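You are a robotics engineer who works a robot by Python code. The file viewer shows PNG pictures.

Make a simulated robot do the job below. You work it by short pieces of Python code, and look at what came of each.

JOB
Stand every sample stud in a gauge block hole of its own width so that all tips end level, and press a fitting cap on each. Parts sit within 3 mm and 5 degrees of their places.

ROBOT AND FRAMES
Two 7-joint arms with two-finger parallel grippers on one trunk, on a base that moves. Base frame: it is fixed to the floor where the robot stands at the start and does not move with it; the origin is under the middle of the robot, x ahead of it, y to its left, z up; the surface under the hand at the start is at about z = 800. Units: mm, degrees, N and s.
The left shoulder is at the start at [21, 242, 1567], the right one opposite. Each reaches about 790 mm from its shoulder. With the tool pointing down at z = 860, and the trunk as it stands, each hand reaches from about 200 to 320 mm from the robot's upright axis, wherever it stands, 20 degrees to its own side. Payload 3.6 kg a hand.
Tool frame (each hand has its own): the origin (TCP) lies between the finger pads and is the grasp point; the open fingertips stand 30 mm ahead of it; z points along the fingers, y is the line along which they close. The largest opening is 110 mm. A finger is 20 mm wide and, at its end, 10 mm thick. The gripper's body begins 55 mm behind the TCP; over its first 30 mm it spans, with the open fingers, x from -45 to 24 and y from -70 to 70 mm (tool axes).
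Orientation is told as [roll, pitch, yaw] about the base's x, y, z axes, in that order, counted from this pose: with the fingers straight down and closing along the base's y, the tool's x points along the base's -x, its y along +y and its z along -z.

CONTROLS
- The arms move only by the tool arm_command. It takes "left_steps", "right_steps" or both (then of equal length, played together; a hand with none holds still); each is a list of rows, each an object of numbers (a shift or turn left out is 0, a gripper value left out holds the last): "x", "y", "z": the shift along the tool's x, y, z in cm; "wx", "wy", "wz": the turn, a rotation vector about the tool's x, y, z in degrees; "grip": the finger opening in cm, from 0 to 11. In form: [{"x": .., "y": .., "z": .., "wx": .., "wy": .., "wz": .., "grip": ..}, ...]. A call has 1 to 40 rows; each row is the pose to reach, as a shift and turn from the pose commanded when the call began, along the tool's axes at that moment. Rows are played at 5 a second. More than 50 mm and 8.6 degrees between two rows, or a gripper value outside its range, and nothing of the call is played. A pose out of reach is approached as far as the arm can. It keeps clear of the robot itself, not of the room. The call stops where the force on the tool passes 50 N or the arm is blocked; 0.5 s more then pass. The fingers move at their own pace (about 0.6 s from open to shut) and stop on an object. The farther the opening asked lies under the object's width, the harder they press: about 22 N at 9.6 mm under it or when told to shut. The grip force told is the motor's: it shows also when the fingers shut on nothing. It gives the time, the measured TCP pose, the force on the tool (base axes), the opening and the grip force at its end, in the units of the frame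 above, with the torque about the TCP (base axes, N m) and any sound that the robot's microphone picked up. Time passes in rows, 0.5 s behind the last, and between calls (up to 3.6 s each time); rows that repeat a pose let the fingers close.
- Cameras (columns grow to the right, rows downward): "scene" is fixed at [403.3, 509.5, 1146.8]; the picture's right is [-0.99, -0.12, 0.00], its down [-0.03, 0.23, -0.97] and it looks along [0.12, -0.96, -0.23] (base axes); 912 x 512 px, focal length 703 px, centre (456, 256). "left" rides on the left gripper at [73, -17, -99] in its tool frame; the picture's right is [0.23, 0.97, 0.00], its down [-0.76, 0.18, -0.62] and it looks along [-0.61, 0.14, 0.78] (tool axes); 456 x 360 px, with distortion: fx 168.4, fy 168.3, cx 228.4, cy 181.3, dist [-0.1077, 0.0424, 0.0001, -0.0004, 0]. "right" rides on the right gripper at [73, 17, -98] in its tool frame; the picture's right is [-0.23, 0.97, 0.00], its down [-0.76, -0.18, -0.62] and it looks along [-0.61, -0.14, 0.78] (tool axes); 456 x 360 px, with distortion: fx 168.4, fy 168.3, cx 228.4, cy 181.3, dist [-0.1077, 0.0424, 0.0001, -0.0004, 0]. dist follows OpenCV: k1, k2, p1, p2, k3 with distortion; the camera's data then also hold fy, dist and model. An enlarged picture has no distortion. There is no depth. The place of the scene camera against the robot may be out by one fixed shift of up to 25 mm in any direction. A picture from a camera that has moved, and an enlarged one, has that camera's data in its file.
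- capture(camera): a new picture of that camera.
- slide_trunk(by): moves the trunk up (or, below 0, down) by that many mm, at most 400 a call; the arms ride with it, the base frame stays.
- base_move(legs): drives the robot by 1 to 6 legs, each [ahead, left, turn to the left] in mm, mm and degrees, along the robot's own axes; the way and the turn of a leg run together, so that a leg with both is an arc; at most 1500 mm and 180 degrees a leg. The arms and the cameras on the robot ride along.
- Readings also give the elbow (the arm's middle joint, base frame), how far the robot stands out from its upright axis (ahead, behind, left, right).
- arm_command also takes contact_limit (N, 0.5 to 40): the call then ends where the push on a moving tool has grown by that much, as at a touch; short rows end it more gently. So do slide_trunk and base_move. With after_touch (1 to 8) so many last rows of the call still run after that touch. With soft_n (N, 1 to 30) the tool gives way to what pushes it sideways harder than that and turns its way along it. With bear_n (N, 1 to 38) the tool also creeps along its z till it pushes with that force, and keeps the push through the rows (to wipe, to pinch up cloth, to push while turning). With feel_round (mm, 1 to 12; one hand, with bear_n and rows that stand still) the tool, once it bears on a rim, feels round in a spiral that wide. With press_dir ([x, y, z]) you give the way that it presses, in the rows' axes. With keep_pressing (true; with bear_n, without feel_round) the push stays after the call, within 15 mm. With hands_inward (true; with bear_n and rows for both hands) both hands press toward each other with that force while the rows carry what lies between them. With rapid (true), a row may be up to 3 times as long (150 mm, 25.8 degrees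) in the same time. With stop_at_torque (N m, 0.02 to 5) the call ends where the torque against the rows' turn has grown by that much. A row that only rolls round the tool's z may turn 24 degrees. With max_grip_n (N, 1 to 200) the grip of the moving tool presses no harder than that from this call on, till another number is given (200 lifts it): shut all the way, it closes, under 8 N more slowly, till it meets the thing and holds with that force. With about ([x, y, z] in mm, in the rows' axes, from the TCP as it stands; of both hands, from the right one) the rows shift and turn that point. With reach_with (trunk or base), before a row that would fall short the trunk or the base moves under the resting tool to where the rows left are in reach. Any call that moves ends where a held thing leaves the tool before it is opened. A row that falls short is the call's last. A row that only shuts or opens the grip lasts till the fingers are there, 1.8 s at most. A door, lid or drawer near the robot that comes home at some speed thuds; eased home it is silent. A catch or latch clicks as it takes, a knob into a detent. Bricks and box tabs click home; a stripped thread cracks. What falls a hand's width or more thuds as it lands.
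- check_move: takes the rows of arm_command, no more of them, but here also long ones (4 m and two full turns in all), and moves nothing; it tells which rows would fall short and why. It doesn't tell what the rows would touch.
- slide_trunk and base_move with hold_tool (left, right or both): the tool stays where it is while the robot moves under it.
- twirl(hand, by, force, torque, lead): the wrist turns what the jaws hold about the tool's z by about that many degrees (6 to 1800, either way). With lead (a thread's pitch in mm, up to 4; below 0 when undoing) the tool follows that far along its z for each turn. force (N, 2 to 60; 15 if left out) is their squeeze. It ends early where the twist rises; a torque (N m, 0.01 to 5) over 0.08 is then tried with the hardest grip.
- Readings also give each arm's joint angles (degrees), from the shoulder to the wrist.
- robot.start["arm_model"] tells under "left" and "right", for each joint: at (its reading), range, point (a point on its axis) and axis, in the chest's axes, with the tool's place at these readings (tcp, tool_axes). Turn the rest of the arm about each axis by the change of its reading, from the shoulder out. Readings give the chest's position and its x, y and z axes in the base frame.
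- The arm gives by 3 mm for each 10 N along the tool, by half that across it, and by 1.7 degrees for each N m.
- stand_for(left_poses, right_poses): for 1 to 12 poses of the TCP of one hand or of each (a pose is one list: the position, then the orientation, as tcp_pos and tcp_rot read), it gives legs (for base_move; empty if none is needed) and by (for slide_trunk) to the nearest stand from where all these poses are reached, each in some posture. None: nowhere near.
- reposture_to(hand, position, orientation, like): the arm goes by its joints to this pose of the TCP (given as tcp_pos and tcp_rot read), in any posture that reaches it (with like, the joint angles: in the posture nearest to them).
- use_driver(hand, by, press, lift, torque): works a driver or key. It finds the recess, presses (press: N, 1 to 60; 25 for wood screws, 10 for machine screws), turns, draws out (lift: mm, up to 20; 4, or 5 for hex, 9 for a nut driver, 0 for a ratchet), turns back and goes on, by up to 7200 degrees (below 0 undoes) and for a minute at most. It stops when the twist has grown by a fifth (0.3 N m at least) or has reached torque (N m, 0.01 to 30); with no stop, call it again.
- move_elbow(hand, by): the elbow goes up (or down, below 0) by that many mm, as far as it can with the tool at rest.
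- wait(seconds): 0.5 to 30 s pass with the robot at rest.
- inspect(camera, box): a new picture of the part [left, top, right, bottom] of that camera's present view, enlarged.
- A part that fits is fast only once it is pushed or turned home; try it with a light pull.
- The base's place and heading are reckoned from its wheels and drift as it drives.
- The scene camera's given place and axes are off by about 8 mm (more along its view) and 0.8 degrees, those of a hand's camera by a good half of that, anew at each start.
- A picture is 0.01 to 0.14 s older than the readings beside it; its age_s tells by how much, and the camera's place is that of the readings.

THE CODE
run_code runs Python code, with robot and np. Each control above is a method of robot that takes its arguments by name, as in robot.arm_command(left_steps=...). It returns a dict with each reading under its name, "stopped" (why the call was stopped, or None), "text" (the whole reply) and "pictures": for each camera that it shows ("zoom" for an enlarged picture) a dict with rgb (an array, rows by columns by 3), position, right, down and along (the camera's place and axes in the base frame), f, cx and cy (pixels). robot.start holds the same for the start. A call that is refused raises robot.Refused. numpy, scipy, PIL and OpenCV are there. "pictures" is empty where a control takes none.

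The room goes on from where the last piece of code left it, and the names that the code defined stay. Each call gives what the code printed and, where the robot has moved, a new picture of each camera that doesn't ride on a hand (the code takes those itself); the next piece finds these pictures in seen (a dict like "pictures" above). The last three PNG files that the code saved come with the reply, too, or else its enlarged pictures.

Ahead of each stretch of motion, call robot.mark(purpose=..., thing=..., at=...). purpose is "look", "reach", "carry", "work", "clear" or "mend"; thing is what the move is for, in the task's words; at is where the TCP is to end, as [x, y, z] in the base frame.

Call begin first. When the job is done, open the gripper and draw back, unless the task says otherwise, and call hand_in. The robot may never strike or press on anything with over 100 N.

Request:
begin()

```text
The code runs in /workdir/runs/start0.
t: 0.0
left_tcp_pos: [411.2, 21.0, 1137.2]
left_tcp_rot: [0.0, 0.1, 0.0]
left_ft_force: [1.1, 0.7, -0.2]
left_ft_torque: [0.01, -0.01, 0.02]
left_gripper_width: 109.7
left_gripper_force: 0.0
left_joint angles: [25.0, -8.0, -33.2, 76.2, 52.2, -126.5, 79.6]
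left_elbow: [173.2, 182.6, 1299.0]
right_tcp_pos: [381.8, -452.7, 1166.5]
right_tcp_rot: [-0.1, 0.0, 0.1]
right_ft_force: [-0.4, -0.6, -0.2]
right_ft_torque: [-0.01, -0.02, 0.01]
right_gripper_width: 109.8
right_gripper_force: 0.1
right_joint angles: [29.8, 64.8, -48.6, 89.5, 93.7, -88.9, 44.9]
right_elbow: [114.0, -515.3, 1443.9]
trunk travel left (down, up): [-680.0, 83.0]
robot x, y, heading: [1.0, -0.0, 0.0]
stands out: [462.0, 272.0, 302.0, 584.0]
chest position: [1.4, 0.0, 1567.1]
chest axes: [[1.0, 0.0, -0.0021], [0.0, 1.0, 0.0002], [0.0021, -0.0002, 1.0]]
at 0 s; pictures: scene
```

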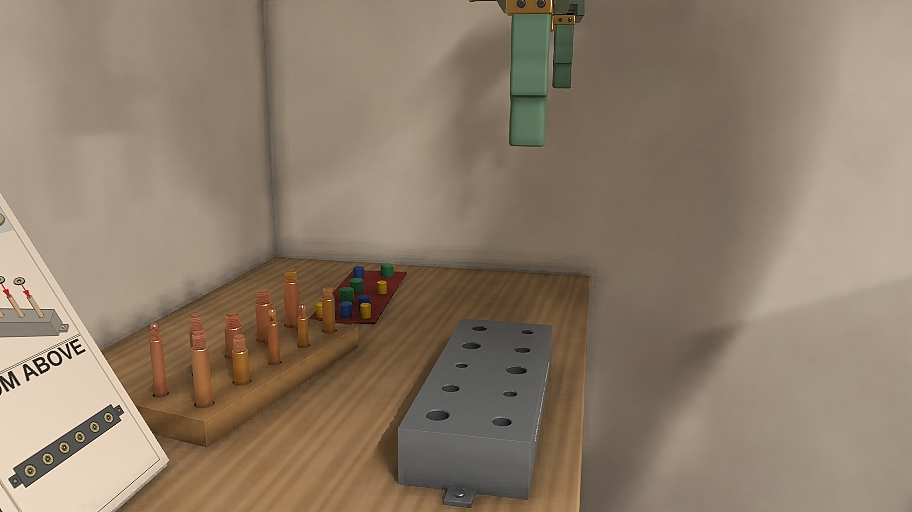

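```python
from PIL import Image
import json
print(robot.start.keys())
for c in ['left','right']:
    r=robot.capture(camera=c)
    p=r['pictures'][c]
    print(c,{k:v for k,v in p.items() if k!='rgb'})
    Image.fromarray(p['rgb']).resize((912,720),Image.LANCZOS).save(f'{c}0.png')
p=robot.start['pictures']['scene']
print({k:v for k,v in p.items() if k!='rgb'})
print(robot.start['arm_model'])
```

```text
dict_keys(['stopped', 'text', 't', 'left_tcp_pos', 'left_tcp_rot', 'left_ft_force', 'left_ft_torque', 'left_gripper_width', 'left_gripper_force', 'left_joint angles', 'left_elbow', 'right_tcp_pos', 'right_tcp_rot', 'right_ft_force', 'right_ft_torque', 'right_gripper_width', 'right_gripper_force', 'right_joint angles', 'right_elbow', 'trunk travel left (down, up)', 'robot x, y, heading', 'stands out', 'chest position', 'chest axes', 'pictures', 'arm_model'])
left {'position': array([ 337.5,    4.3, 1236.1]), 'right': array([-0.2276,  0.9738,  0.0017]), 'down': array([0.7634, 0.1774, 0.6211]), 'along': array([ 0.6044,  0.1426, -0.7838]), 'f': 168.4, 'cx': 228.4, 'cy': 181.3, 'fy': 168.3, 'dist': array([-1.077e-01,  4.240e-02,  1.000e-04, -4.000e-04,  0.000e+00]), 'model': 'radial', 'age_s': 0.114}
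right {'position': array([ 308.4, -435.1, 1263.4]), 'right': array([ 0.2254,  0.9743, -0.0017]), 'down': array([ 0.7618, -0.1752,  0.6237]), 'along': array([ 0.6073, -0.1419, -0.7817]), 'f': 168.4, 'cx': 228.4, 'cy': 181.3, 'fy': 168.3, 'dist': array([-1.077e-01,  4.240e-02,  1.000e-04, -4.000e-04,  0.000e+00]), 'model': 'radial', 'age_s': 0.091}
{'position': array([ 403.3,  509.5, 1146.8]), 'right': array([-0.9924, -0.1232,  0.    ]), 'down': array([-0.0288,  0.2322, -0.9722]), 'along': array([ 0.1198, -0.9648, -0.234 ]), 'f': 703.4, 'cx': 456.0, 'cy': 256.0, 'age_s': 0.1}
{'left': {'at': [25.04, -7.97, -33.23, 76.21, 52.18, -126.53, 79.64], 'range': [[-66.0, 170.0], [-23.0, 147.0], [-147.0, 147.0], [2.0, 144.0], [-164.0, 164.0], [-164.0, 164.0], [-172.0, 172.0]], 'point': [[19.5, 174.0, 0.2], [19.5, 242.1, 0.2], [58.8, 229.1, -83.8], [171.5, 182.9, -267.3], [252.5, 131.1, -277.5], [410.1, 21.4, -238.9], [410.2, 21.4, -293.9]], 'axis': [[0.0, -1.0, 0.0002], [0.9059, 0.0001, 0.4236], [-0.4195, 0.1389, 0.8971], [-0.5455, -0.8285, -0.1268], [-0.8046, 0.56, -0.1973], [-0.8525, -0.1559, 0.4989], [-0.0014, 0.0, 1.0]], 'slides': [False, False, False, False, False, False, False], 'tcp': [410.4, 21.4, -428.9], 'tool_axes': [[-1.0, -0.0002, -0.0014], [-0.0002, 1.0, 0.0], [0.0014, 0.0, -1.0]]}, 'right': {'at': [29.8, 64.83, -48.57, 89.46, 93.7, -88.9, 44.87], 'range': [[-66.0, 170.0], [-23.0, 147.0], [-147.0, 147.0], [2.0, 144.0], [-164.0, 164.0], [-164.0, 164.0], [-172.0, 172.0]], 'point': [[19.5, -173.3, 0.3], [19.5, -241.4, 0.3], [39.3, -326.1, -34.2], [112.1, -514.5, -122.3], [202.2, -512.3, -157.3], [381.1, -451.6, -208.8], [381.2, -451.6, -263.8]], 'axis': [[0.0, -1.0, 0.0002], [-0.8676, -0.0001, -0.4973], [0.2115, -0.9051, -0.3688], [0.3527, -0.2812, 0.8925], [0.9135, 0.3104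, -0.2632], [0.6126, -0.6138, -0.4981], [0.002, -0.0014, -1.0]], 'slides': [False, False, False, False, False, False, False], 'tcp': [381.4, -451.8, -398.8], 'tool_axes': [[-1.0, -0.0011, -0.002], [-0.0011, 1.0, -0.0014], [0.002, -0.0014, -1.0]]}}
at 0 s; pictures: left0.png, right0.png
```

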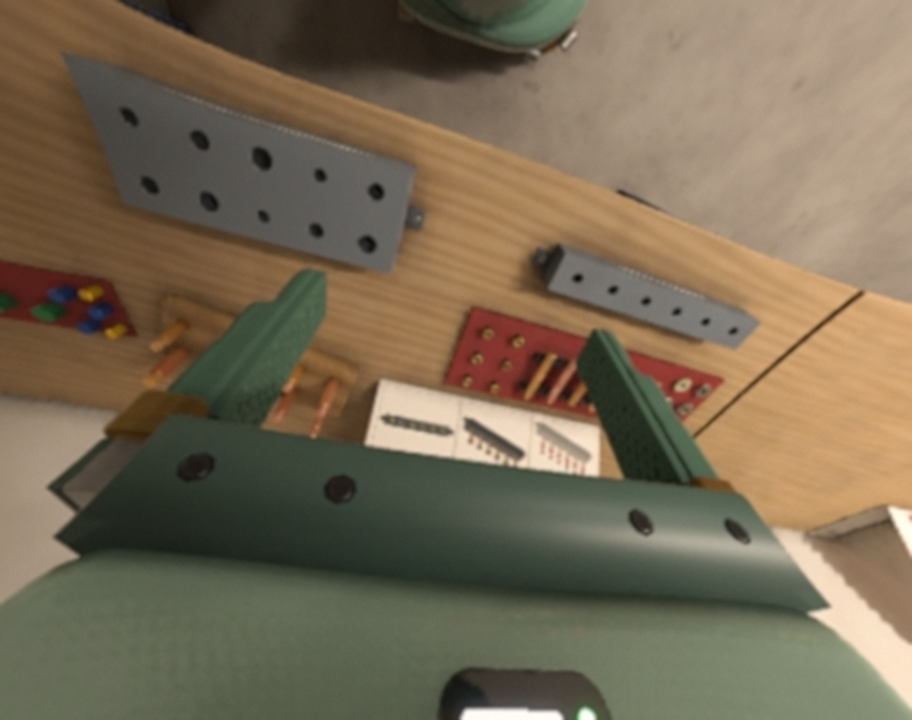

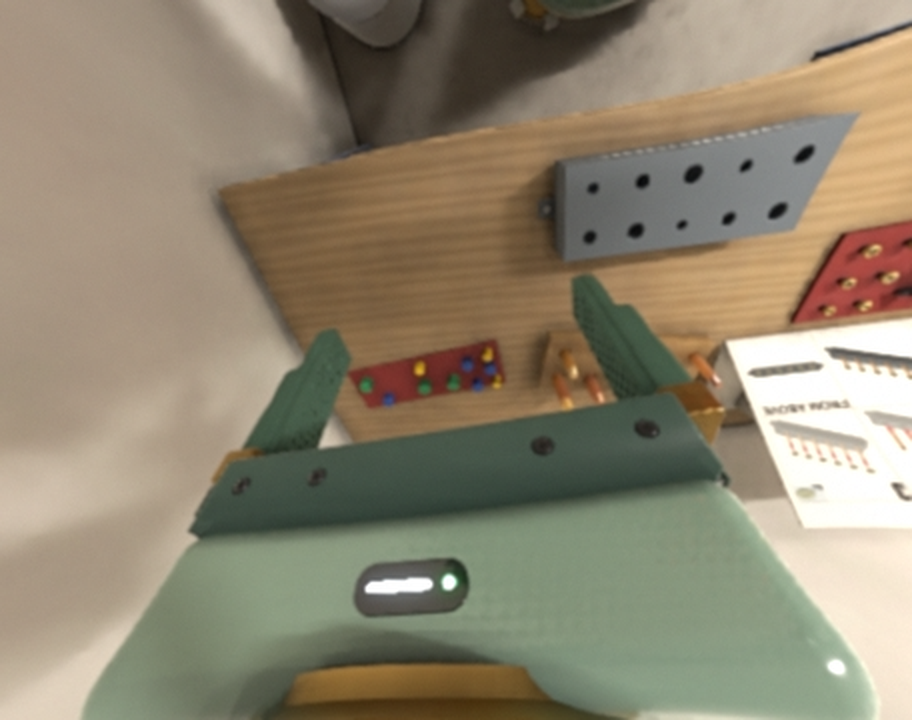

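```python
Z={}
def zoom(cam,box,name):
    r=robot.inspect(camera=cam,box=box)
    p=r['pictures']['zoom']
    Z[name]=p
    Image.fromarray(p['rgb']).save(name+'.png')
    print(name,p['rgb'].shape,{k:v for k,v in p.items() if k!='rgb'})
    return p
zoom('scene',[120,255,380,450],'s_rack')
zoom('scene',[380,305,570,512],'s_block')
zoom('scene',[300,250,420,335],'s_caps')
```

```text
s_rack (512, 912, 3) {'position': array([ 403.3,  509.5, 1146.8]), 'right': array([-0.9924, -0.1232,  0.    ]), 'down': array([-0.0288,  0.2322, -0.9722]), 'along': array([ 0.1198, -0.9648, -0.234 ]), 'f': 1846.8, 'cx': 996.9, 'cy': 2.6, 'age_s': 0.1}
s_block (512, 912, 3) {'position': array([ 403.3,  509.5, 1146.8]), 'right': array([-0.9924, -0.1232,  0.    ]), 'down': array([-0.0288,  0.2322, -0.9722]), 'along': array([ 0.1198, -0.9648, -0.234 ]), 'f': 1739.7, 'cx': 409.0, 'cy': -121.2, 'age_s': 0.1}
s_caps (512, 912, 3) {'position': array([ 403.3,  509.5, 1146.8]), 'right': array([-0.9924, -0.1232,  0.    ]), 'down': array([-0.0288,  0.2322, -0.9722]), 'along': array([ 0.1198, -0.9648, -0.234 ]), 'f': 4236.7, 'cx': 1034.3, 'cy': 36.1, 'age_s': 0.1}
at 0 s; pictures: s_rack.png, s_block.png, s_caps.png
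```

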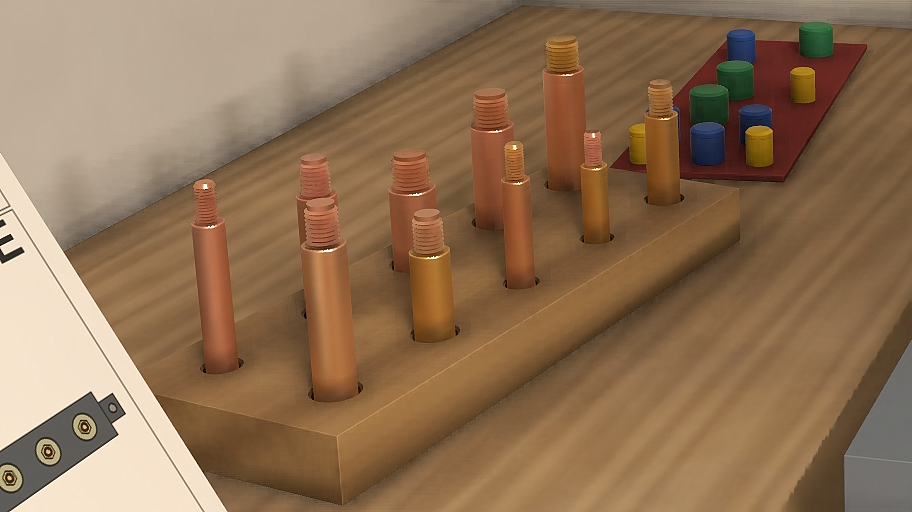

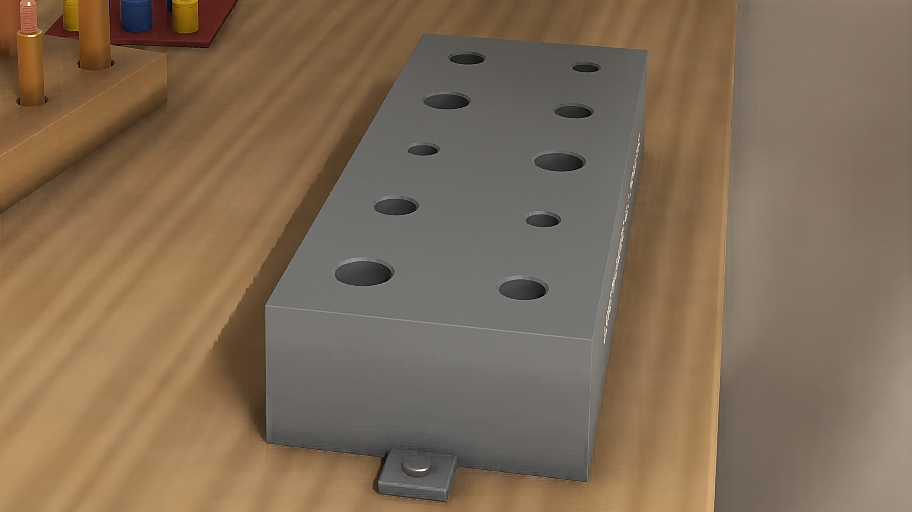

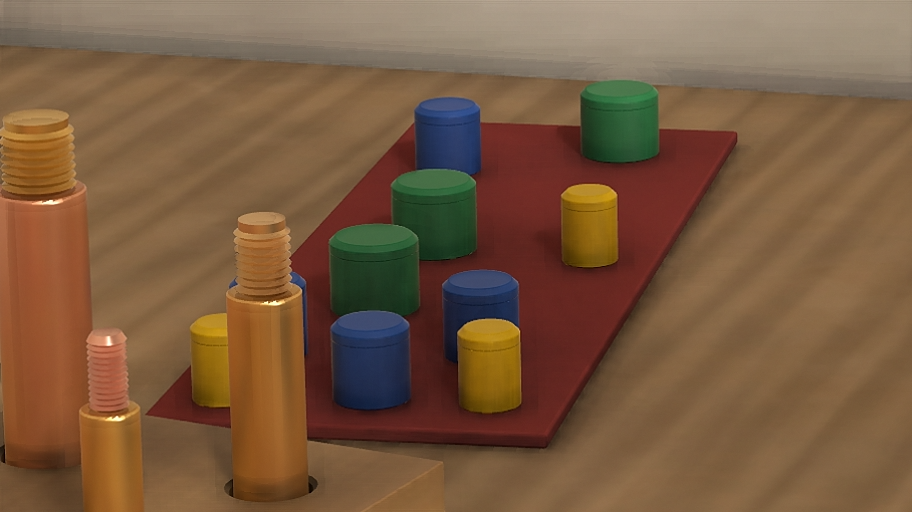

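```python
zoom('left',[20,15,220,150],'l_block')
zoom('right',[260,40,440,150],'r_block')
zoom('scene',[520,335,565,450],'s_text')
```

```text
l_block (360, 456, 3) {'position': array([ 337.5,    4.3, 1236.1]), 'right': array([-0.2276,  0.9738,  0.0017]), 'down': array([0.7634, 0.1774, 0.6211]), 'along': array([ 0.6044,  0.1426, -0.7838]), 'f': 361.5, 'cx': 474.1, 'cy': 405.1, 'age_s': 0.114}
r_block (360, 456, 3) {'position': array([ 308.4, -435.1, 1263.4]), 'right': array([ 0.2254,  0.9743, -0.0017]), 'down': array([ 0.7618, -0.1752,  0.6237]), 'along': array([ 0.6073, -0.1419, -0.7817]), 'f': 398.5, 'cx': -75.5, 'cy': 396.7, 'age_s': 0.091}
s_text (512, 912, 3) {'position': array([ 403.3,  509.5, 1146.8]), 'right': array([-0.9924, -0.1232,  0.    ]), 'down': array([-0.0288,  0.2322, -0.9722]), 'along': array([ 0.1198, -0.9648, -0.234 ]), 'f': 3131.5, 'cx': 70.9, 'cy': -351.7, 'age_s': 0.1}
at 0 s; pictures: l_block.png, r_block.png, s_text.png
```

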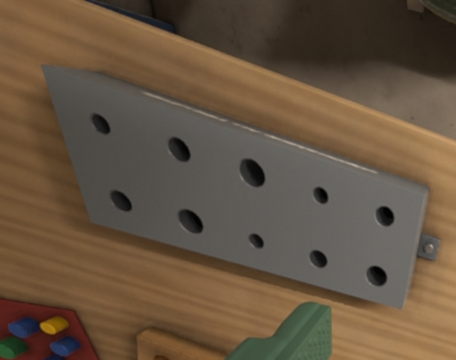

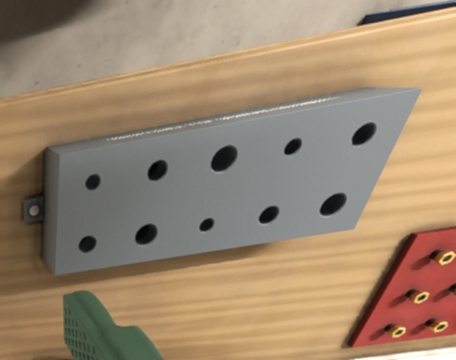

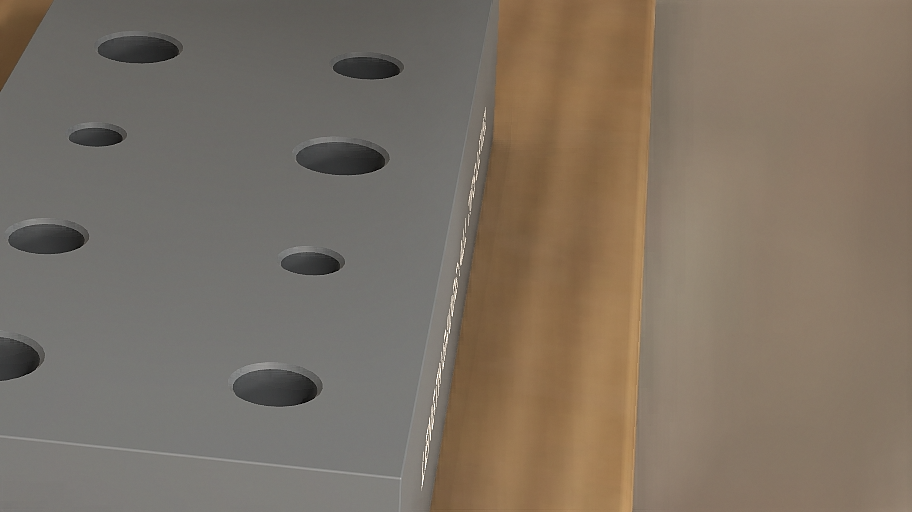

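```python
import cv2
from scipy.spatial.transform import Rotation as Rot
from scipy.optimize import least_squares
np.set_printoptions(precision=2,suppress=True,linewidth=160)
def ray(p,u,v):
    x=(u-p['cx'])/p['f']; y=(v-p['cy'])/p.get('fy',p['f'])
    if 'dist' in p and p['dist'] is not None and np.any(p['dist']):
        K=np.array([[p['f'],0,p['cx']],[0,p['fy'],p['cy']],[0,0,1]])
        x,y=cv2.undistortPoints(np.array([[[u,v]]],float),K,np.array(p['dist']))[0,0]
    d=np.array(p['right'])*x+np.array(p['down'])*y+np.array(p['along'])
    return np.array(p['position'],float),d/np.linalg.norm(d)
def onz(p,u,v,z):
    o,d=ray(p,u,v); return o+d*(z-o[2])/d[2]
def tri(rays):
    A=np.zeros((3,3));b=np.zeros(3)
    for o,d in rays:
        M=np.eye(3)-np.outer(d,d);A+=M;b+=M@o
    X=np.linalg.solve(A,b)
    return X,[np.linalg.norm(np.cross(X-o,d)) for o,d in rays]
def proj(p,X):
    X=np.asarray(X,float)-p['position']
    z=X@p['along']
    return np.stack([p['cx']+p['f']*(X@p['right'])/z,p['cy']+p['f']*(X@p['down'])/z],-1)
# holes: near row N0..N4 (from -y to +y), far row F0..F4
hs={'N0':(586,67),'N1':(574,111),'N2':(559.5,161),'N3':(543,219),'N4':(523.5,288),'F0':(467,58),'F1':(447,101),'F2':(423.5,149),'F3':(396.5,205.5),'F4':(364.5,272)}
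hl={'N0':(100,123.5),'N1':(179,149),'N2':(252,172),'N3':(321,195),'N4':(385,216),'F0':(121,200.5),'F1':(190.5,221),'F2':(256,241),'F3':(318,259),'F4':(376.5,276)}
hr={'N0':(93,182),'N1':(157.5,170),'N2':(224,158),'N3':(293,146.5),'N4':(364,133.5),'F0':(87.5,243.5),'F1':(146.5,234),'F2':(207,225),'F3':(269,214.5),'F4':(333,204)}
for k in hs:
    X,e=tri([ray(Z['l_block'],*hl[k]),ray(Z['r_block'],*hr[k])])
    print(k,X,np.round(e,1),onz(Z['s_block'],*hs[k],X[2]))
zoom('scene',[135,300,275,415],'s_rackA')
zoom('scene',[215,262,350,375],'s_rackB')
zoom('left',[130,70,200,135],'l_blk2')
```

```text
N0 [ 414.03 -300.7   850.86] [2.1 2.1] [ 417.01 -321.35  850.86]
N1 [ 418.27 -242.55  847.93] [1.7 1.7] [ 421.24 -267.32  847.93]
N2 [ 422.37 -183.93  845.35] [1.8 1.8] [ 425.83 -212.21  845.35]
N3 [ 427.53 -124.03  842.6 ] [1.7 1.7] [ 430.36 -156.75  842.6 ]
N4 [432.1  -63.79 839.75] [1.2 1.2] [434.96 -99.91 839.75]
F0 [ 472.03 -304.25  850.41] [0.6 0.6] [ 477.59 -328.72  850.41]
F1 [ 476.64 -246.23  848.56] [0.4 0.4] [ 481.94 -271.41  848.56]
F2 [ 482.1  -187.66  846.49] [0.3 0.3] [ 486.81 -215.74  846.49]
F3 [ 486.89 -128.26  843.41] [0.1 0.1] [ 491.81 -160.77  843.41]
F4 [491.91 -67.92 840.35] [0.2 0.2] [ 496.96 -104.54  840.35]
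s_rackA (512, 912, 3) {'position': array([ 403.3,  509.5, 1146.8]), 'right': array([-0.99, -0.12,  0.  ]), 'down': array([-0.03,  0.23, -0.97]), 'along': array([ 0.12, -0.96, -0.23]), 'f': 3131.5, 'cx': 1573.5, 'cy': -195.9, 'age_s': 0.1}
s_rackB (512, 912, 3) {'position': array([ 403.3,  509.5, 1146.8]), 'right': array([-0.99, -0.12,  0.  ]), 'down': array([-0.03,  0.23, -0.97]), 'along': array([ 0.12, -0.96, -0.23]), 'f': 3186.9, 'cx': 1242.1, 'cy': -27.2, 'age_s': 0.1}
l_blk2 (360, 456, 3) {'position': array([ 337.5,    4.3, 1236.1]), 'right': array([-0.23,  0.97,  0.  ]), 'down': array([0.76, 0.18, 0.62]), 'along': array([ 0.6 ,  0.14, -0.78]), 'f': 843.4, 'cx': 562.3, 'cy': 594.1, 'age_s': 0.114}
at 0 s; pictures: s_rackA.png, s_rackB.png, l_blk2.png
```

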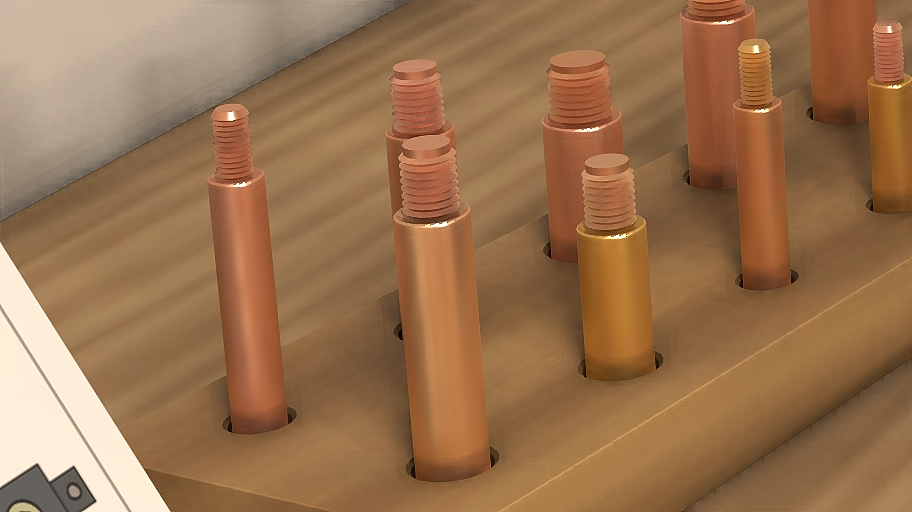

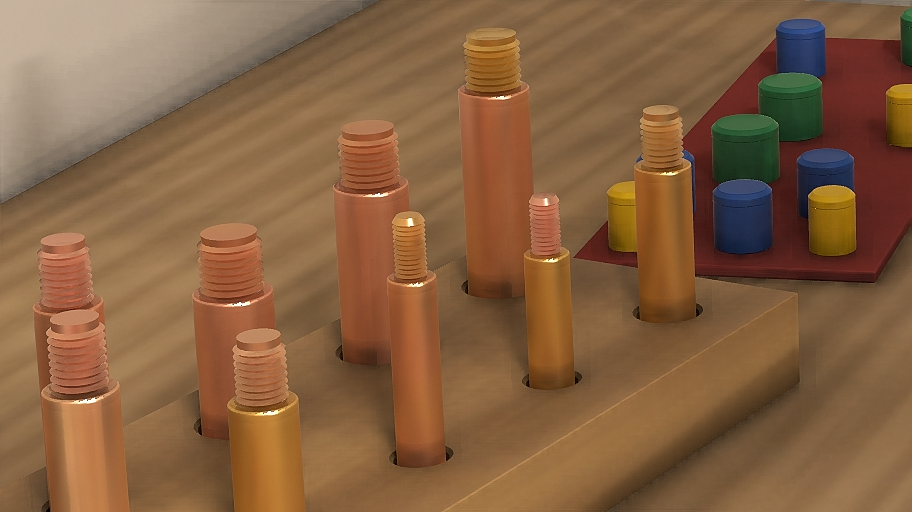

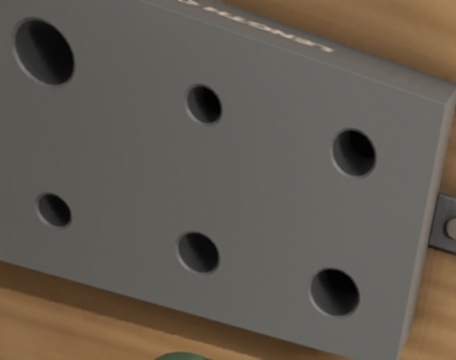

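```python
def rectify(p,O,ex,ey,W,H,s):
    uu,vv=np.meshgrid(np.arange(int(W*s))/s,np.arange(int(H*s))/s)
    X=np.array(O)[None,None]+uu[...,None]*np.array(ex)+vv[...,None]*np.array(ey)
    q=proj(p,X).astype(np.float32)
    return cv2.remap(p['rgb'],q[...,0],q[...,1],cv2.INTER_CUBIC)
def zq(cam,box):
    return robot.inspect(camera=cam,box=box)['pictures']['zoom']
ims=[]
for cam,boxes in [('left',[[110,45,180,100],[60,30,130,85]]),('right',[[290,50,360,105],[340,40,410,95]])]:
    row=[]
    for b in boxes:
        p=zq(cam,b); row.append(p['rgb'])
    ims.append(np.hstack(row))
Image.fromarray(np.vstack(ims)).save('txt.png')
```

```text
at 0 s; pictures: txt.png
```

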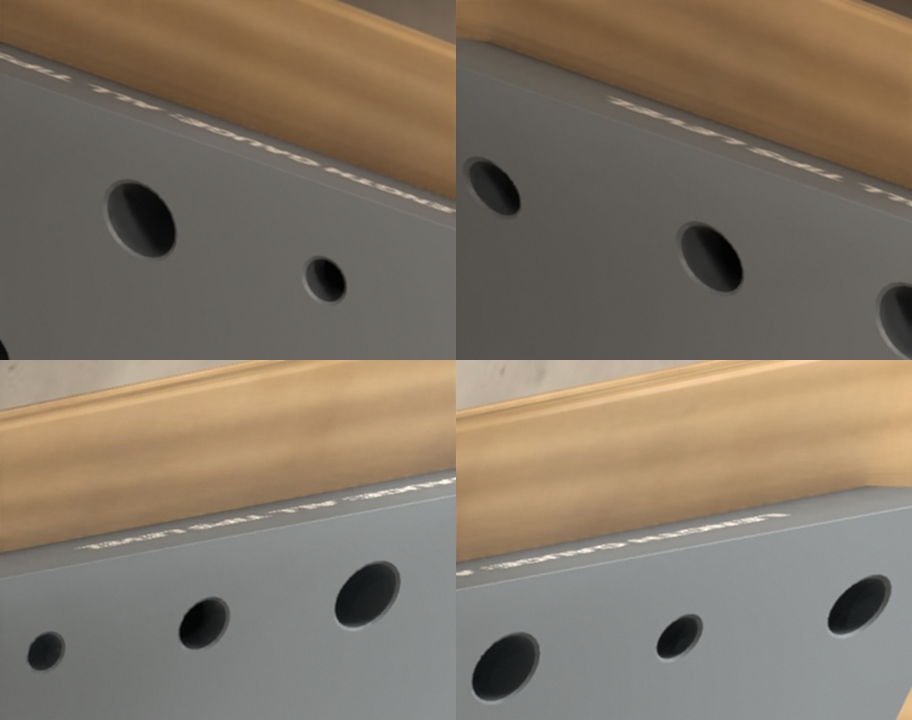

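```python
def stretch(a,lo=0,hi=90,g=0.7):
    a=np.clip((a.astype(float)-lo)/(hi-lo),0,1)**g
    return (a*255).astype(np.uint8)
def avgzoom(cam,box,n=1):
    ps=[zq(cam,box) for _ in range(n)]
    p=dict(ps[0]); p['rgb']=np.mean([q['rgb'].astype(float) for q in ps],0)
    return p
a=avgzoom('left',[155,90,205,130],4); b=avgzoom('right',[285,80,335,125],4)
Image.fromarray(np.hstack([stretch(a['rgb']),stretch(b['rgb'])])).resize((1824,720),Image.BICUBIC).save('st.png')
```

```text
at 0 s; pictures: st.png
```

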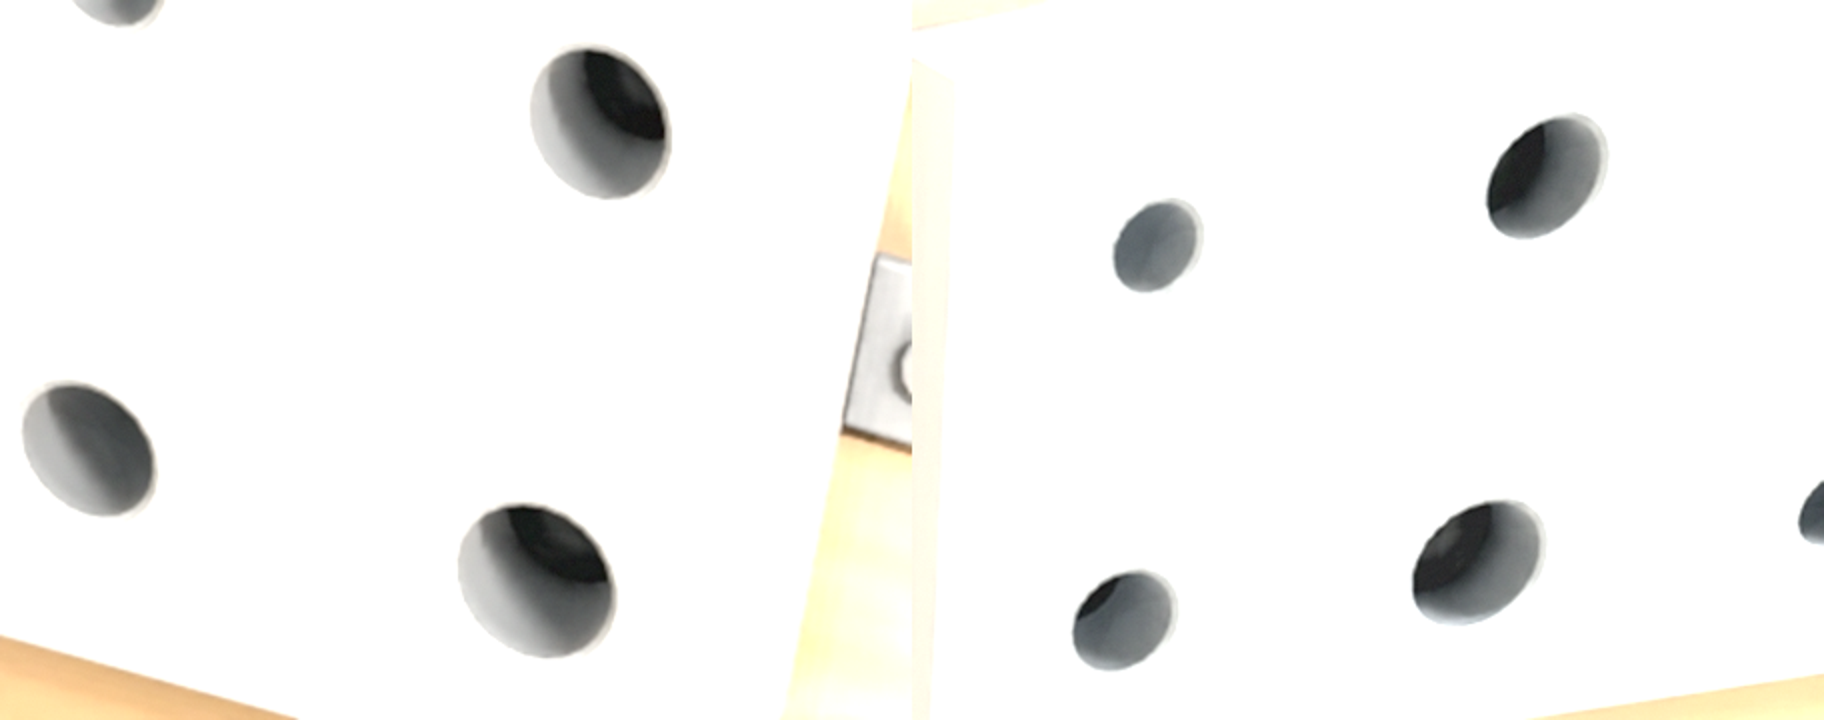

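```python
import time
from scipy import ndimage as ndi
def projd(p,X):
    X=np.asarray(X,float)-p['position']
    z=X@p['along']; x=(X@p['right'])/z; y=(X@p['down'])/z
    if 'dist' in p:
        k1,k2,p1,p2,k3=p['dist']; r2=x*x+y*y; k=1+k1*r2+k2*r2*r2
        x,y=x*k+2*p1*x*y+p2*(r2+2*x*x), y*k+p1*(r2+2*y*y)+2*p2*x*y
    return np.stack([p['cx']+p['f']*x,p['cy']+p.get('fy',p['f'])*y],-1)
def cap(cam):
    r=robot.capture(camera=cam); return r['pictures'][cam]
def look(cam,full,X,w=None):
    u,v=projd(full,X)
    W,H=(912,512) if cam=='scene' else (456,360)
    if w is None: w=W/6
    h=w*H/W
    l=np.clip(u-w/2,0,W-w); t=np.clip(v-h/2,0,H-h)
    return zq(cam,[int(round(l)),int(round(t)),int(round(l+w)),int(round(t+h))])
F0={c:cap(c) for c in ['left','right','scene']}
H0={k:tri([ray(Z['l_block'],*hl[k]),ray(Z['r_block'],*hr[k])])[0] for k in hs}
t0=time.time()
V0={}
for c in ['left','right']:
    for k in H0: V0[c,k]=look(c,F0[c],H0[k])
print(time.time()-t0)
rows=[]
for c in ['left','right']:
    for r_ in 'NF':
        row=[]
        for i in range(5):
            k=r_+str(i); X=H0[k]
            row.append(stretch(rectify(V0[c,k],X+[15,15,0],[0,-1,0],[-1,0,0],30,30,8),0,130))
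        rows.append(np.hstack(row))
Image.fromarray(np.vstack(rows)).save('holes0.png')
print(V0['left','N4']['f'])
```

```text
6.099924564361572
912.7
at 0 s; pictures: holes0.png
```

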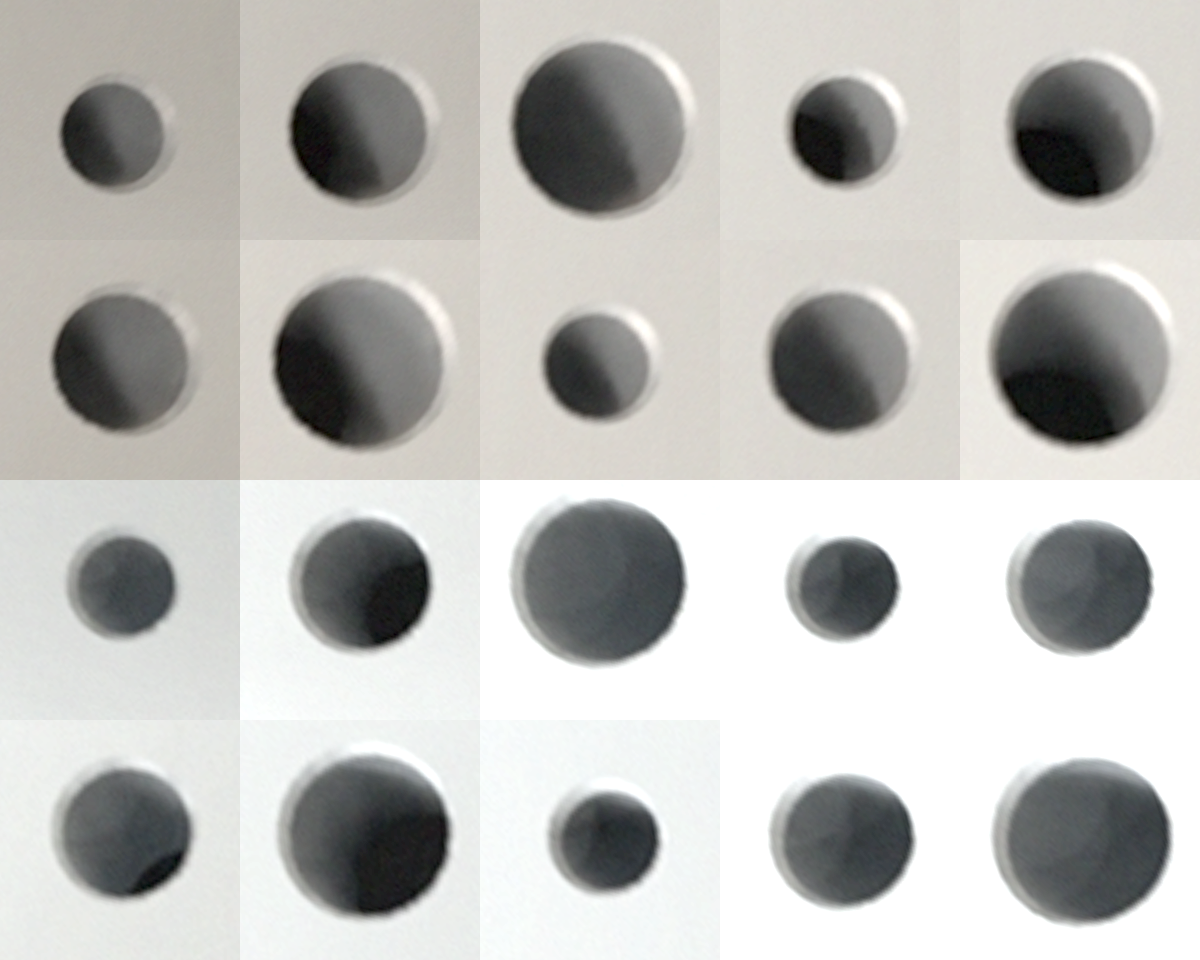

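```python
def gray(p):
    if 'g' not in p: p['g']=p['rgb'].astype(np.float32)@np.array([.3,.5,.2],np.float32)
    return p['g']
def samp(img,q): return ndi.map_coordinates(img,[q[...,1],q[...,0]],order=1,mode='nearest')
def circ_edges(p,C,r,span=2.0,sign=1,angs=None,sig=2,img=None):
    # radial edge search on the horizontal plane through C ; returns image pts, strengths, plane points
    if angs is None: angs=np.radians(np.arange(0,360,5))
    img=gray(p) if img is None else img
    rr=r+np.linspace(-span,span,81)
    e=np.stack([np.cos(angs),np.sin(angs),0*angs],-1)
    X=np.asarray(C)[None,None]+e[:,None]*rr[None,:,None]
    v=samp(img,proj(p,X))
    g=ndi.gaussian_filter1d(v,sig,axis=1,order=1,mode='nearest')
    g=np.abs(g) if sign==0 else g*sign
    i=np.argmax(g[:,2:-2],1)+2; n=np.arange(len(i))
    den=g[n,i-1]-2*g[n,i]+g[n,i+1]
    off=np.clip(0.5*(g[n,i-1]-g[n,i+1])/np.where(den==0,1,den),-1,1)
    R=rr[i]+off*(rr[1]-rr[0])
    P=np.asarray(C)[None]+e*R[:,None]
    return proj(p,P),g[n,i],P
def fitc(P,C0,r0,fixr=False):
    f=lambda x: np.hypot(P[:,0]-x[0],P[:,1]-x[1])-(r0 if fixr else x[2])
    s=least_squares(f,[C0[0],C0[1],r0],loss='soft_l1',f_scale=0.1)
    return np.array([s.x[0],s.x[1],C0[2]]),s.x[2],np.median(np.abs(s.fun))
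def findc(p,C,r,spans=(3,1.5,0.8),**kw):
    C=np.array(C,float)
    fix=kw.pop('fixr',False)
    for sp in spans:
        q,g,P=circ_edges(p,C,r,sp,**kw); C,r,e=fitc(P,C,r,fix)
    return C,r,e,q
HR={'N0':6.5,'N3':6.5,'F2':6.5,'N1':8.5,'N4':8.5,'F0':8.5,'F3':8.5,'N2':10.5,'F1':10.5,'F4':10.5}
for c in ['left','right']:
    for k in H0:
        C,r,e,q=findc(V0[c,k],H0[k],HR[k]); print(c,k,C,round(r,2),round(e,2))
rows=[]
S0={}
for r_ in 'NF':
    row=[]
    for i in range(5):
        k=r_+str(i); X=onz(Z['s_block'],*hs[k],845); S0[k]=X
        V0['scene',k]=look('scene',F0['scene'],X)
        row.append(stretch(rectify(V0['scene',k],X+[15,15,0],[0,-1,0],[-1,0,0],30,30,8),0,150))
    rows.append(np.hstack(row))
Image.fromarray(np.vstack(rows)).save('holes0s.png')
```

```text
left N0 [ 412.2  -299.68  850.86] 6.46 0.05
left N1 [ 416.9  -242.28  847.93] 8.58 0.06
left N2 [ 421.41 -183.7   845.35] 10.74 0.07
left N3 [ 426.23 -124.41  842.6 ] 6.58 0.06
left N4 [430.87 -63.92 839.75] 8.89 0.17
left F0 [ 471.78 -304.21  850.41] 8.45 0.07
left F1 [ 476.42 -245.95  848.56] 10.6 0.06
left F2 [ 481.3  -187.17  846.49] 6.57 0.09
left F3 [ 486.64 -128.07  843.41] 8.71 0.09
left F4 [492.08 -67.99 840.35] 10.92 0.12
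right N0 [ 415.53 -300.95  850.86] 6.54 0.24
right N1 [ 420.16 -242.54  847.93] 8.6 0.23
right N2 [ 424.75 -183.6   845.35] 10.77 0.17
right N3 [ 429.11 -124.23  842.6 ] 6.86 0.18
right N4 [433.93 -63.57 839.75] 8.97 0.19
right F0 [ 472.93 -304.99  850.41] 8.08 0.09
right F1 [ 477.18 -246.71  848.56] 10.54 0.2
right F2 [ 481.98 -188.06  846.49] 6.7 0.19
right F3 [ 486.96 -128.42  843.41] 8.78 0.18
right F4 [491.83 -68.11 840.35] 10.83 0.29
at 0 s; pictures: holes0s.png
```

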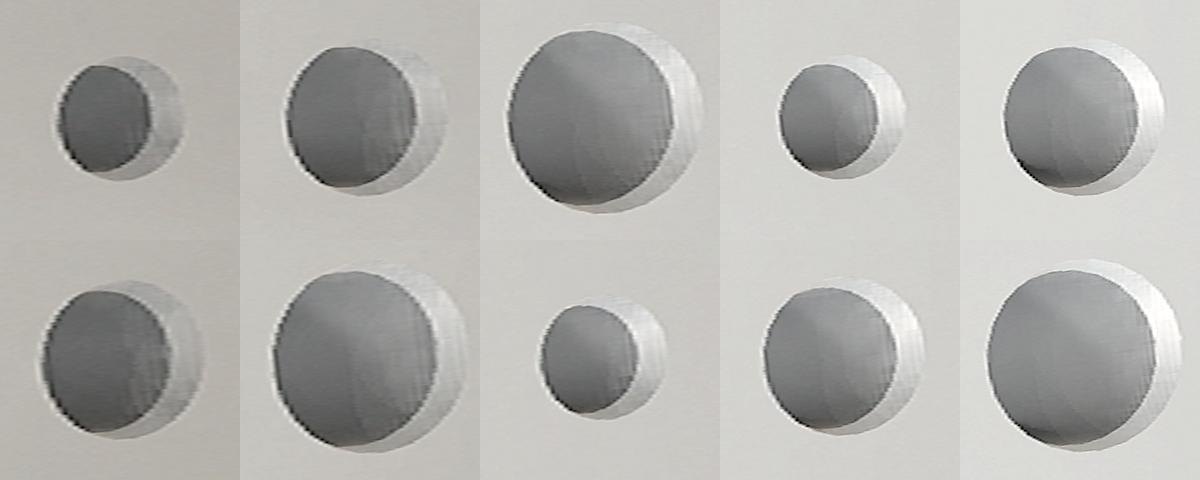

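```python
OBS=[]
def Rm(p): return np.array([p['right'],p['down'],p['along']]).T
def addobs(cam,p,key,X,sig,view):
    d=Rm(p).T@(np.asarray(X)-p['position'])
    OBS.append(dict(cam=cam,pos=np.array(p['position']),R=Rm(p),key=key,n=d/np.linalg.norm(d),sig=sig,view=view))
for k in H0:
    for c in ['left','right']:
        C,r,e,q=findc(V0[c,k],H0[k],HR[k])
        # far wall half is the unambiguous inner edge
        d=C-V0[c,k]['position']; a0=np.arctan2(d[1],d[0])
        C,r,e,q=findc(V0[c,k],C,r,spans=(0.9,0.6),angs=a0+np.radians(np.arange(-130,131,4)))
        addobs(c,V0[c,k],k,C,0.2,c+'0')
    p=V0['scene',k]
    C,r,e,q=findc(p,S0[k]+[0,2.3,0],HR[k],spans=(1.5,0.9,0.6),angs=np.radians(np.arange(-175,-4,3)))
    print(k,C,round(r,2),round(e,2))
    addobs('scene',p,k,C,0.2,'scene')
CAL={c:np.zeros(6) for c in ['left','right','scene']}
def blockpt(b,k):
    i=int(k[1])-2; j=-0.5 if k[0]=='N' else 0.5
    a=np.radians(b[3]); ex=np.array([np.cos(a),np.sin(a),0]); ey=np.array([-np.sin(a),np.cos(a),0])
    return np.array(b[:3])+ex*j*b[4]+ey*i*b[5]
def corr(pos,R,c): return pos+R@c[:3], R@Rot.from_rotvec(np.radians(c[3:])).as_matrix()
def res_obs(o,c,X):
    pos,R=corr(o['pos'],o['R'],c); d=R@o['n']; v=X-pos
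    e=v-d*(v@d); return e/o['sig']
def f(x):
    cal={'left':x[:6],'right':x[6:12],'scene':x[12:18]}; b=x[18:24]
    r=[res_obs(o,cal[o['cam']],blockpt(b,o['key'])) for o in OBS]
    r+= [x[:6]/[3,3,3,.4,.4,.4],x[6:12]/[3,3,3,.4,.4,.4],x[12:18]/[15,15,15,.7,.7,.7]]
    return np.concatenate(r)
s=least_squares(f,np.r_[np.zeros(18),452,-185,845,-4,60,60])
print(s.x.reshape(4,6)); print(np.sqrt(np.mean(s.fun[:90]**2)))
print(np.sqrt(np.diag(np.linalg.inv(s.jac.T@s.jac))).reshape(4,6))
CAL={'left':s.x[:6],'right':s.x[6:12],'scene':s.x[12:18]}; BLK=s.x[18:]
```

```text
N0 [ 417.55 -334.93  845.  ] 6.72 0.08
N1 [ 421.94 -273.27  845.  ] 8.72 0.06
N2 [ 426.29 -211.35  845.  ] 10.84 0.07
N3 [ 430.53 -149.57  845.  ] 6.65 0.06
N4 [434.88 -87.92 845.  ] 8.78 0.04
F0 [ 478.94 -341.58  845.  ] 8.78 0.08
F1 [ 483.24 -279.37  845.  ] 10.94 0.09
F2 [ 487.43 -217.35  845.  ] 6.69 0.05
F3 [ 491.7  -155.54  845.  ] 8.76 0.07
F4 [496.   -93.67 845.  ] 10.94 0.06
[[  -1.21   -1.73    6.75    0.16   -0.07   -0.18]
 [   0.08    1.75   -6.93    0.11    0.5     0.17]
 [   4.98    2.35    5.9    -0.32   -0.14   -0.67]
 [ 449.93 -180.39  853.82   -3.74   58.01   58.26]]
0.3157297060148096
[[2.74 2.38 2.32 0.23 0.22 0.2 ]
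 [2.92 2.41 2.3  0.2  0.21 0.2 ]
 [4.15 3.6  6.72 0.09 0.24 0.14]
 [2.78 2.25 4.52 0.24 0.57 0.53]]
at 0 s; pictures: none, as the robot has not moved
```

```python
def cp(p,cam):
    q=dict(p); pos,R=corr(np.array(p['position']),Rm(p),CAL[cam])
    q['position']=pos; q['right'],q['down'],q['along']=R.T; return q
def vert(p,uvb,uvt,zb=None,zt=None):
    if zb is not None:
        B=onz(p,*uvb,zb); o,d=ray(p,*uvt)
    else:
        B=onz(p,*uvt,zt); o,d=ray(p,*uvb)
    t=((B-o)[:2]@d[:2])/(d[:2]@d[:2]); return B,o+t*d
sb=cp(Z['s_block'],'scene'); sr=cp(Z['s_rack'],'scene'); sc=cp(Z['s_caps'],'scene')
zt=BLK[2]+1.2
print('block corners',vert(sb,(267,443),(266,306),zt=zt),vert(sb,(587,481),(592,339),zt=zt),onz(sb,423,34,zt),onz(sb,647,51,zt))
ZT=vert(sb,(267,443),(266,306),zt=zt)[1][2]
print('rack',vert(sr,(342,503),(339,435),zb=ZT),vert(sr,(740,239),(739,188),zb=ZT))
ZR=vert(sr,(342,503),(339,435),zb=ZT)[1][2]
st={'a4':((335.5,390),(320,204)),'a3':((435,331),(426.5,214)),'a2':((521,282),(513.5,145)),'a1':((597,237),(592.5,132)),'a0':((664,198),(660,83)),
    'b4':((222,364),(204,183)),'b3':((323,313),(314,158)),'b2':((415,266),(409,155)),'b1':((494,223),(490,93)),'b0':((567,184),(561.5,40))}
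ST0={}
for k,(b,t) in st.items():
    B,T=vert(sr,b,t,zb=ZR); ST0[k]=(B,T); print(k,B,T,round(T[2]-ZR,1))
cps={'g0':(619.5,90),'g1':(433.5,180),'g2':(373.5,235),'u0':(447.5,105),'u1':(480.5,279),'u2':(370.5,320),'y0':(589,191),'y1':(489,327),'y2':(221,322),'u3':(268,279)}
print(vert(sc,(371.5,393),(370.5,320),zb=ZT+3),vert(sc,(490,400),(489,327),zb=ZT+3),vert(sc,(620,148),(619.5,90),zb=ZT+3))
print('mat',vert(sc,(546,447),(547,435),zb=ZT))
print('card',onz(cp(F0['scene'],'scene'),168,466,ZT), 'table edge',onz(cp(F0['scene'],'scene'),581,500,ZT),onz(cp(F0['scene'],'scene'),589,277,ZT),onz(cp(F0['scene'],'scene'),276,257,ZT))
```

```text
block corners (array([515.43, -34.72, 855.02]), array([515.55, -34.69, 801.97])) (array([402.98, -28.28, 855.02]), array([402.77, -28.28, 801.55])) [ 496.58 -329.94  855.02] [ 383.73 -322.    855.02]
rack (array([710.69, -71.52, 801.97]), array([709.93, -71.93, 828.94])) (array([ 636.96, -351.15,  801.97]), array([ 636.85, -351.18,  829.21]))
a4 [ 728.39 -106.24  828.94] [ 728.5  -106.18  903.89] 75.0
a3 [ 714.03 -163.58  828.94] [ 714.26 -163.47  879.76] 50.8
a2 [ 698.88 -218.51  828.94] [ 698.9  -218.5   891.83] 62.9
a1 [ 684.42 -275.69  828.94] [ 684.38 -275.71  880.23] 51.3
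a0 [ 669.69 -331.82  828.94] [ 669.72 -331.81  888.14] 59.2
b4 [ 782.81 -121.22  828.94] [ 782.94 -121.14  903.85] 74.9
b3 [ 767.64 -173.8   828.94] [ 766.38 -174.48  897.  ] 68.1
b2 [ 752.21 -228.88  828.94] [ 751.58 -229.18  880.94] 52.0
b1 [ 738.58 -285.69  828.94] [ 737.13 -286.3   893.19] 64.3
b0 [ 723.95 -344.04  828.94] [ 723.35 -344.26  904.09] 75.2
(array([ 685.66, -463.13,  804.97]), array([ 685.41, -463.2 ,  823.86])) (array([ 655.5 , -462.58,  804.97]), array([ 655.38, -462.62,  823.79])) (array([ 675.92, -696.31,  804.97]), array([ 675.85, -696.33,  822.94]))
mat (array([ 635.74, -439.27,  801.97]), array([ 635.46, -439.34,  805.  ]))
card [728.73 -33.34 801.97] table edge [358.33 -33.37 801.97] [ 313.57 -751.98  801.97] [ 925.3  -798.89  801.97]
at 0 s; pictures: none, as the robot has not moved
```

```python
CP0={k:onz(sc,*v,823.5) for k,v in cps.items()}
for k,v in CP0.items(): print(k,v)
sf=cp(F0['scene'],'scene')
poses=[[783,-121,880,0,0,0],[728,-106,960,0,0,0],[724,-344,880,0,0,0],[415,-295,910,0,0,0],[428,-62,910,0,0,0],[415,-295,990,0,0,0],[428,-62,990,0,0,0],[676,-696,838,0,0,0],[740,-670,838,0,0,0],[783,-121,980,0,0,0]]
for sel in [poses,poses[:7],[poses[0]],[poses[3]],poses[3:9]]:
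    try:
        r=robot.stand_for(right_poses=sel); print({k:v for k,v in r.items() if k!='pictures'})
    except Exception as e: print(e)
```

```text
g0 [ 675.36 -694.22  823.5 ]
g1 [ 703.86 -589.54  823.5 ]
g2 [ 705.36 -535.45  823.5 ]
u0 [ 721.13 -668.61  823.5 ]
u1 [ 667.76 -501.92  823.5 ]
u2 [ 685.73 -464.28  823.5 ]
y0 [ 659.25 -585.87  823.5 ]
y1 [ 655.61 -463.5   823.5 ]
y2 [ 721.36 -456.8   823.5 ]
u3 [ 720.79 -493.16  823.5 ]
{'stopped': None, 'text': 'legs: None\nby: None', 'legs': None, 'by': None}
{'stopped': None, 'text': 'legs: [[75.0, 75.0, 0.0]]\nby: -600.0', 'legs': [[75.0, 75.0, 0.0]], 'by': -600.0}
{'stopped': None, 'text': 'legs: [[75.0, 0.0, 0.0], [0.0, 0.0, 30.0]]\nby: -500.0', 'legs': [[75.0, 0.0, 0.0], [0.0, 0.0, 30.0]], 'by': -500.0}
{'stopped': None, 'text': 'legs: []\nby: -200.0', 'legs': [], 'by': -200.0}
{'stopped': None, 'text': 'legs: None\nby: None', 'legs': None, 'by': None}
at 0 s; pictures: scene
```

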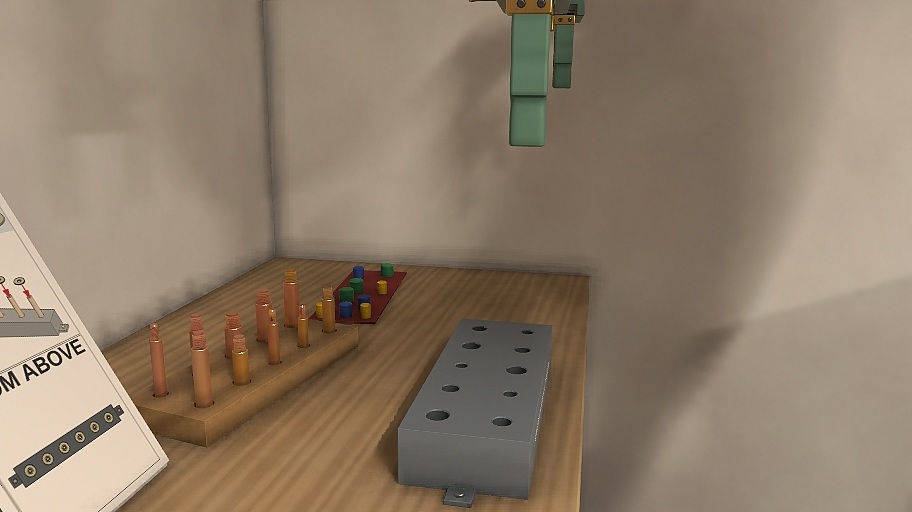

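```python
def sf_(poses,hand='right'):
    try:
        r=robot.stand_for(**{hand+'_poses':[list(map(float,p)) for p in poses]}); return r['legs'],r['by']
    except Exception as e: return str(e)
for x in [400,450,500,550,600,650,700,750,800,850,900]:
    print(x,[sf_([[x,-242,880,0,pt,0]]) for pt in (0,-30)])
for p in [[676,-696,838,0,0,0],[721,-668,838,0,0,0],[721,-457,838,0,0,0],[721,-668,838,0,-30,0],[721,-668,838,0,-30,-30]]:
    print(p,sf_([p]))
```

```text
400 [([], -200.0), ([], -200.0)]
450 [([], -300.0), ([], -200.0)]
500 [([], -400.0), ([], -300.0)]
550 [([], -400.0), ([], -300.0)]
600 [([], -500.0), ([], -400.0)]
650 [([[75.0, 0.0, 0.0]], -500.0), ([[75.0, 0.0, 0.0]], -300.0)]
700 [([[75.0, 0.0, 0.0]], -600.0), ([[75.0, 0.0, 0.0]], -400.0)]
750 [([[75.0, 0.0, 0.0], [0.0, 0.0, 15.0]], -600.0), ([[75.0, 0.0, 0.0]], -500.0)]
800 [([[75.0, -75.0, 0.0], [0.0, 0.0, 30.0]], -600.0), ([[75.0, 0.0, 0.0]], -600.0)]
850 [([[75.0, -75.0, 0.0], [0.0, 0.0, 30.0]], -600.0), ([[75.0, 0.0, 0.0], [0.0, 0.0, 15.0]], -600.0)]
900 [([[75.0, -150.0, 0.0], [0.0, 0.0, 60.0]], -500.0), ([[75.0, -75.0, 0.0], [0.0, 0.0, 30.0]], -600.0)]
[676, -696, 838, 0, 0, 0] ([[75.0, -150.0, 0.0], [0.0, 0.0, 15.0]], -600.0)
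[721, -668, 838, 0, 0, 0] ([[75.0, -150.0, 0.0], [0.0, 0.0, 15.0]], -600.0)
[721, -457, 838, 0, 0, 0] ([[75.0, -75.0, 0.0], [0.0, 0.0, 15.0]], -600.0)
[721, -668, 838, 0, -30, 0] ([[75.0, -150.0, 0.0]], -600.0)
[721, -668, 838, 0, -30, -30] ([[75.0, -150.0, 0.0]], -600.0)
at 0 s; pictures: scene
```

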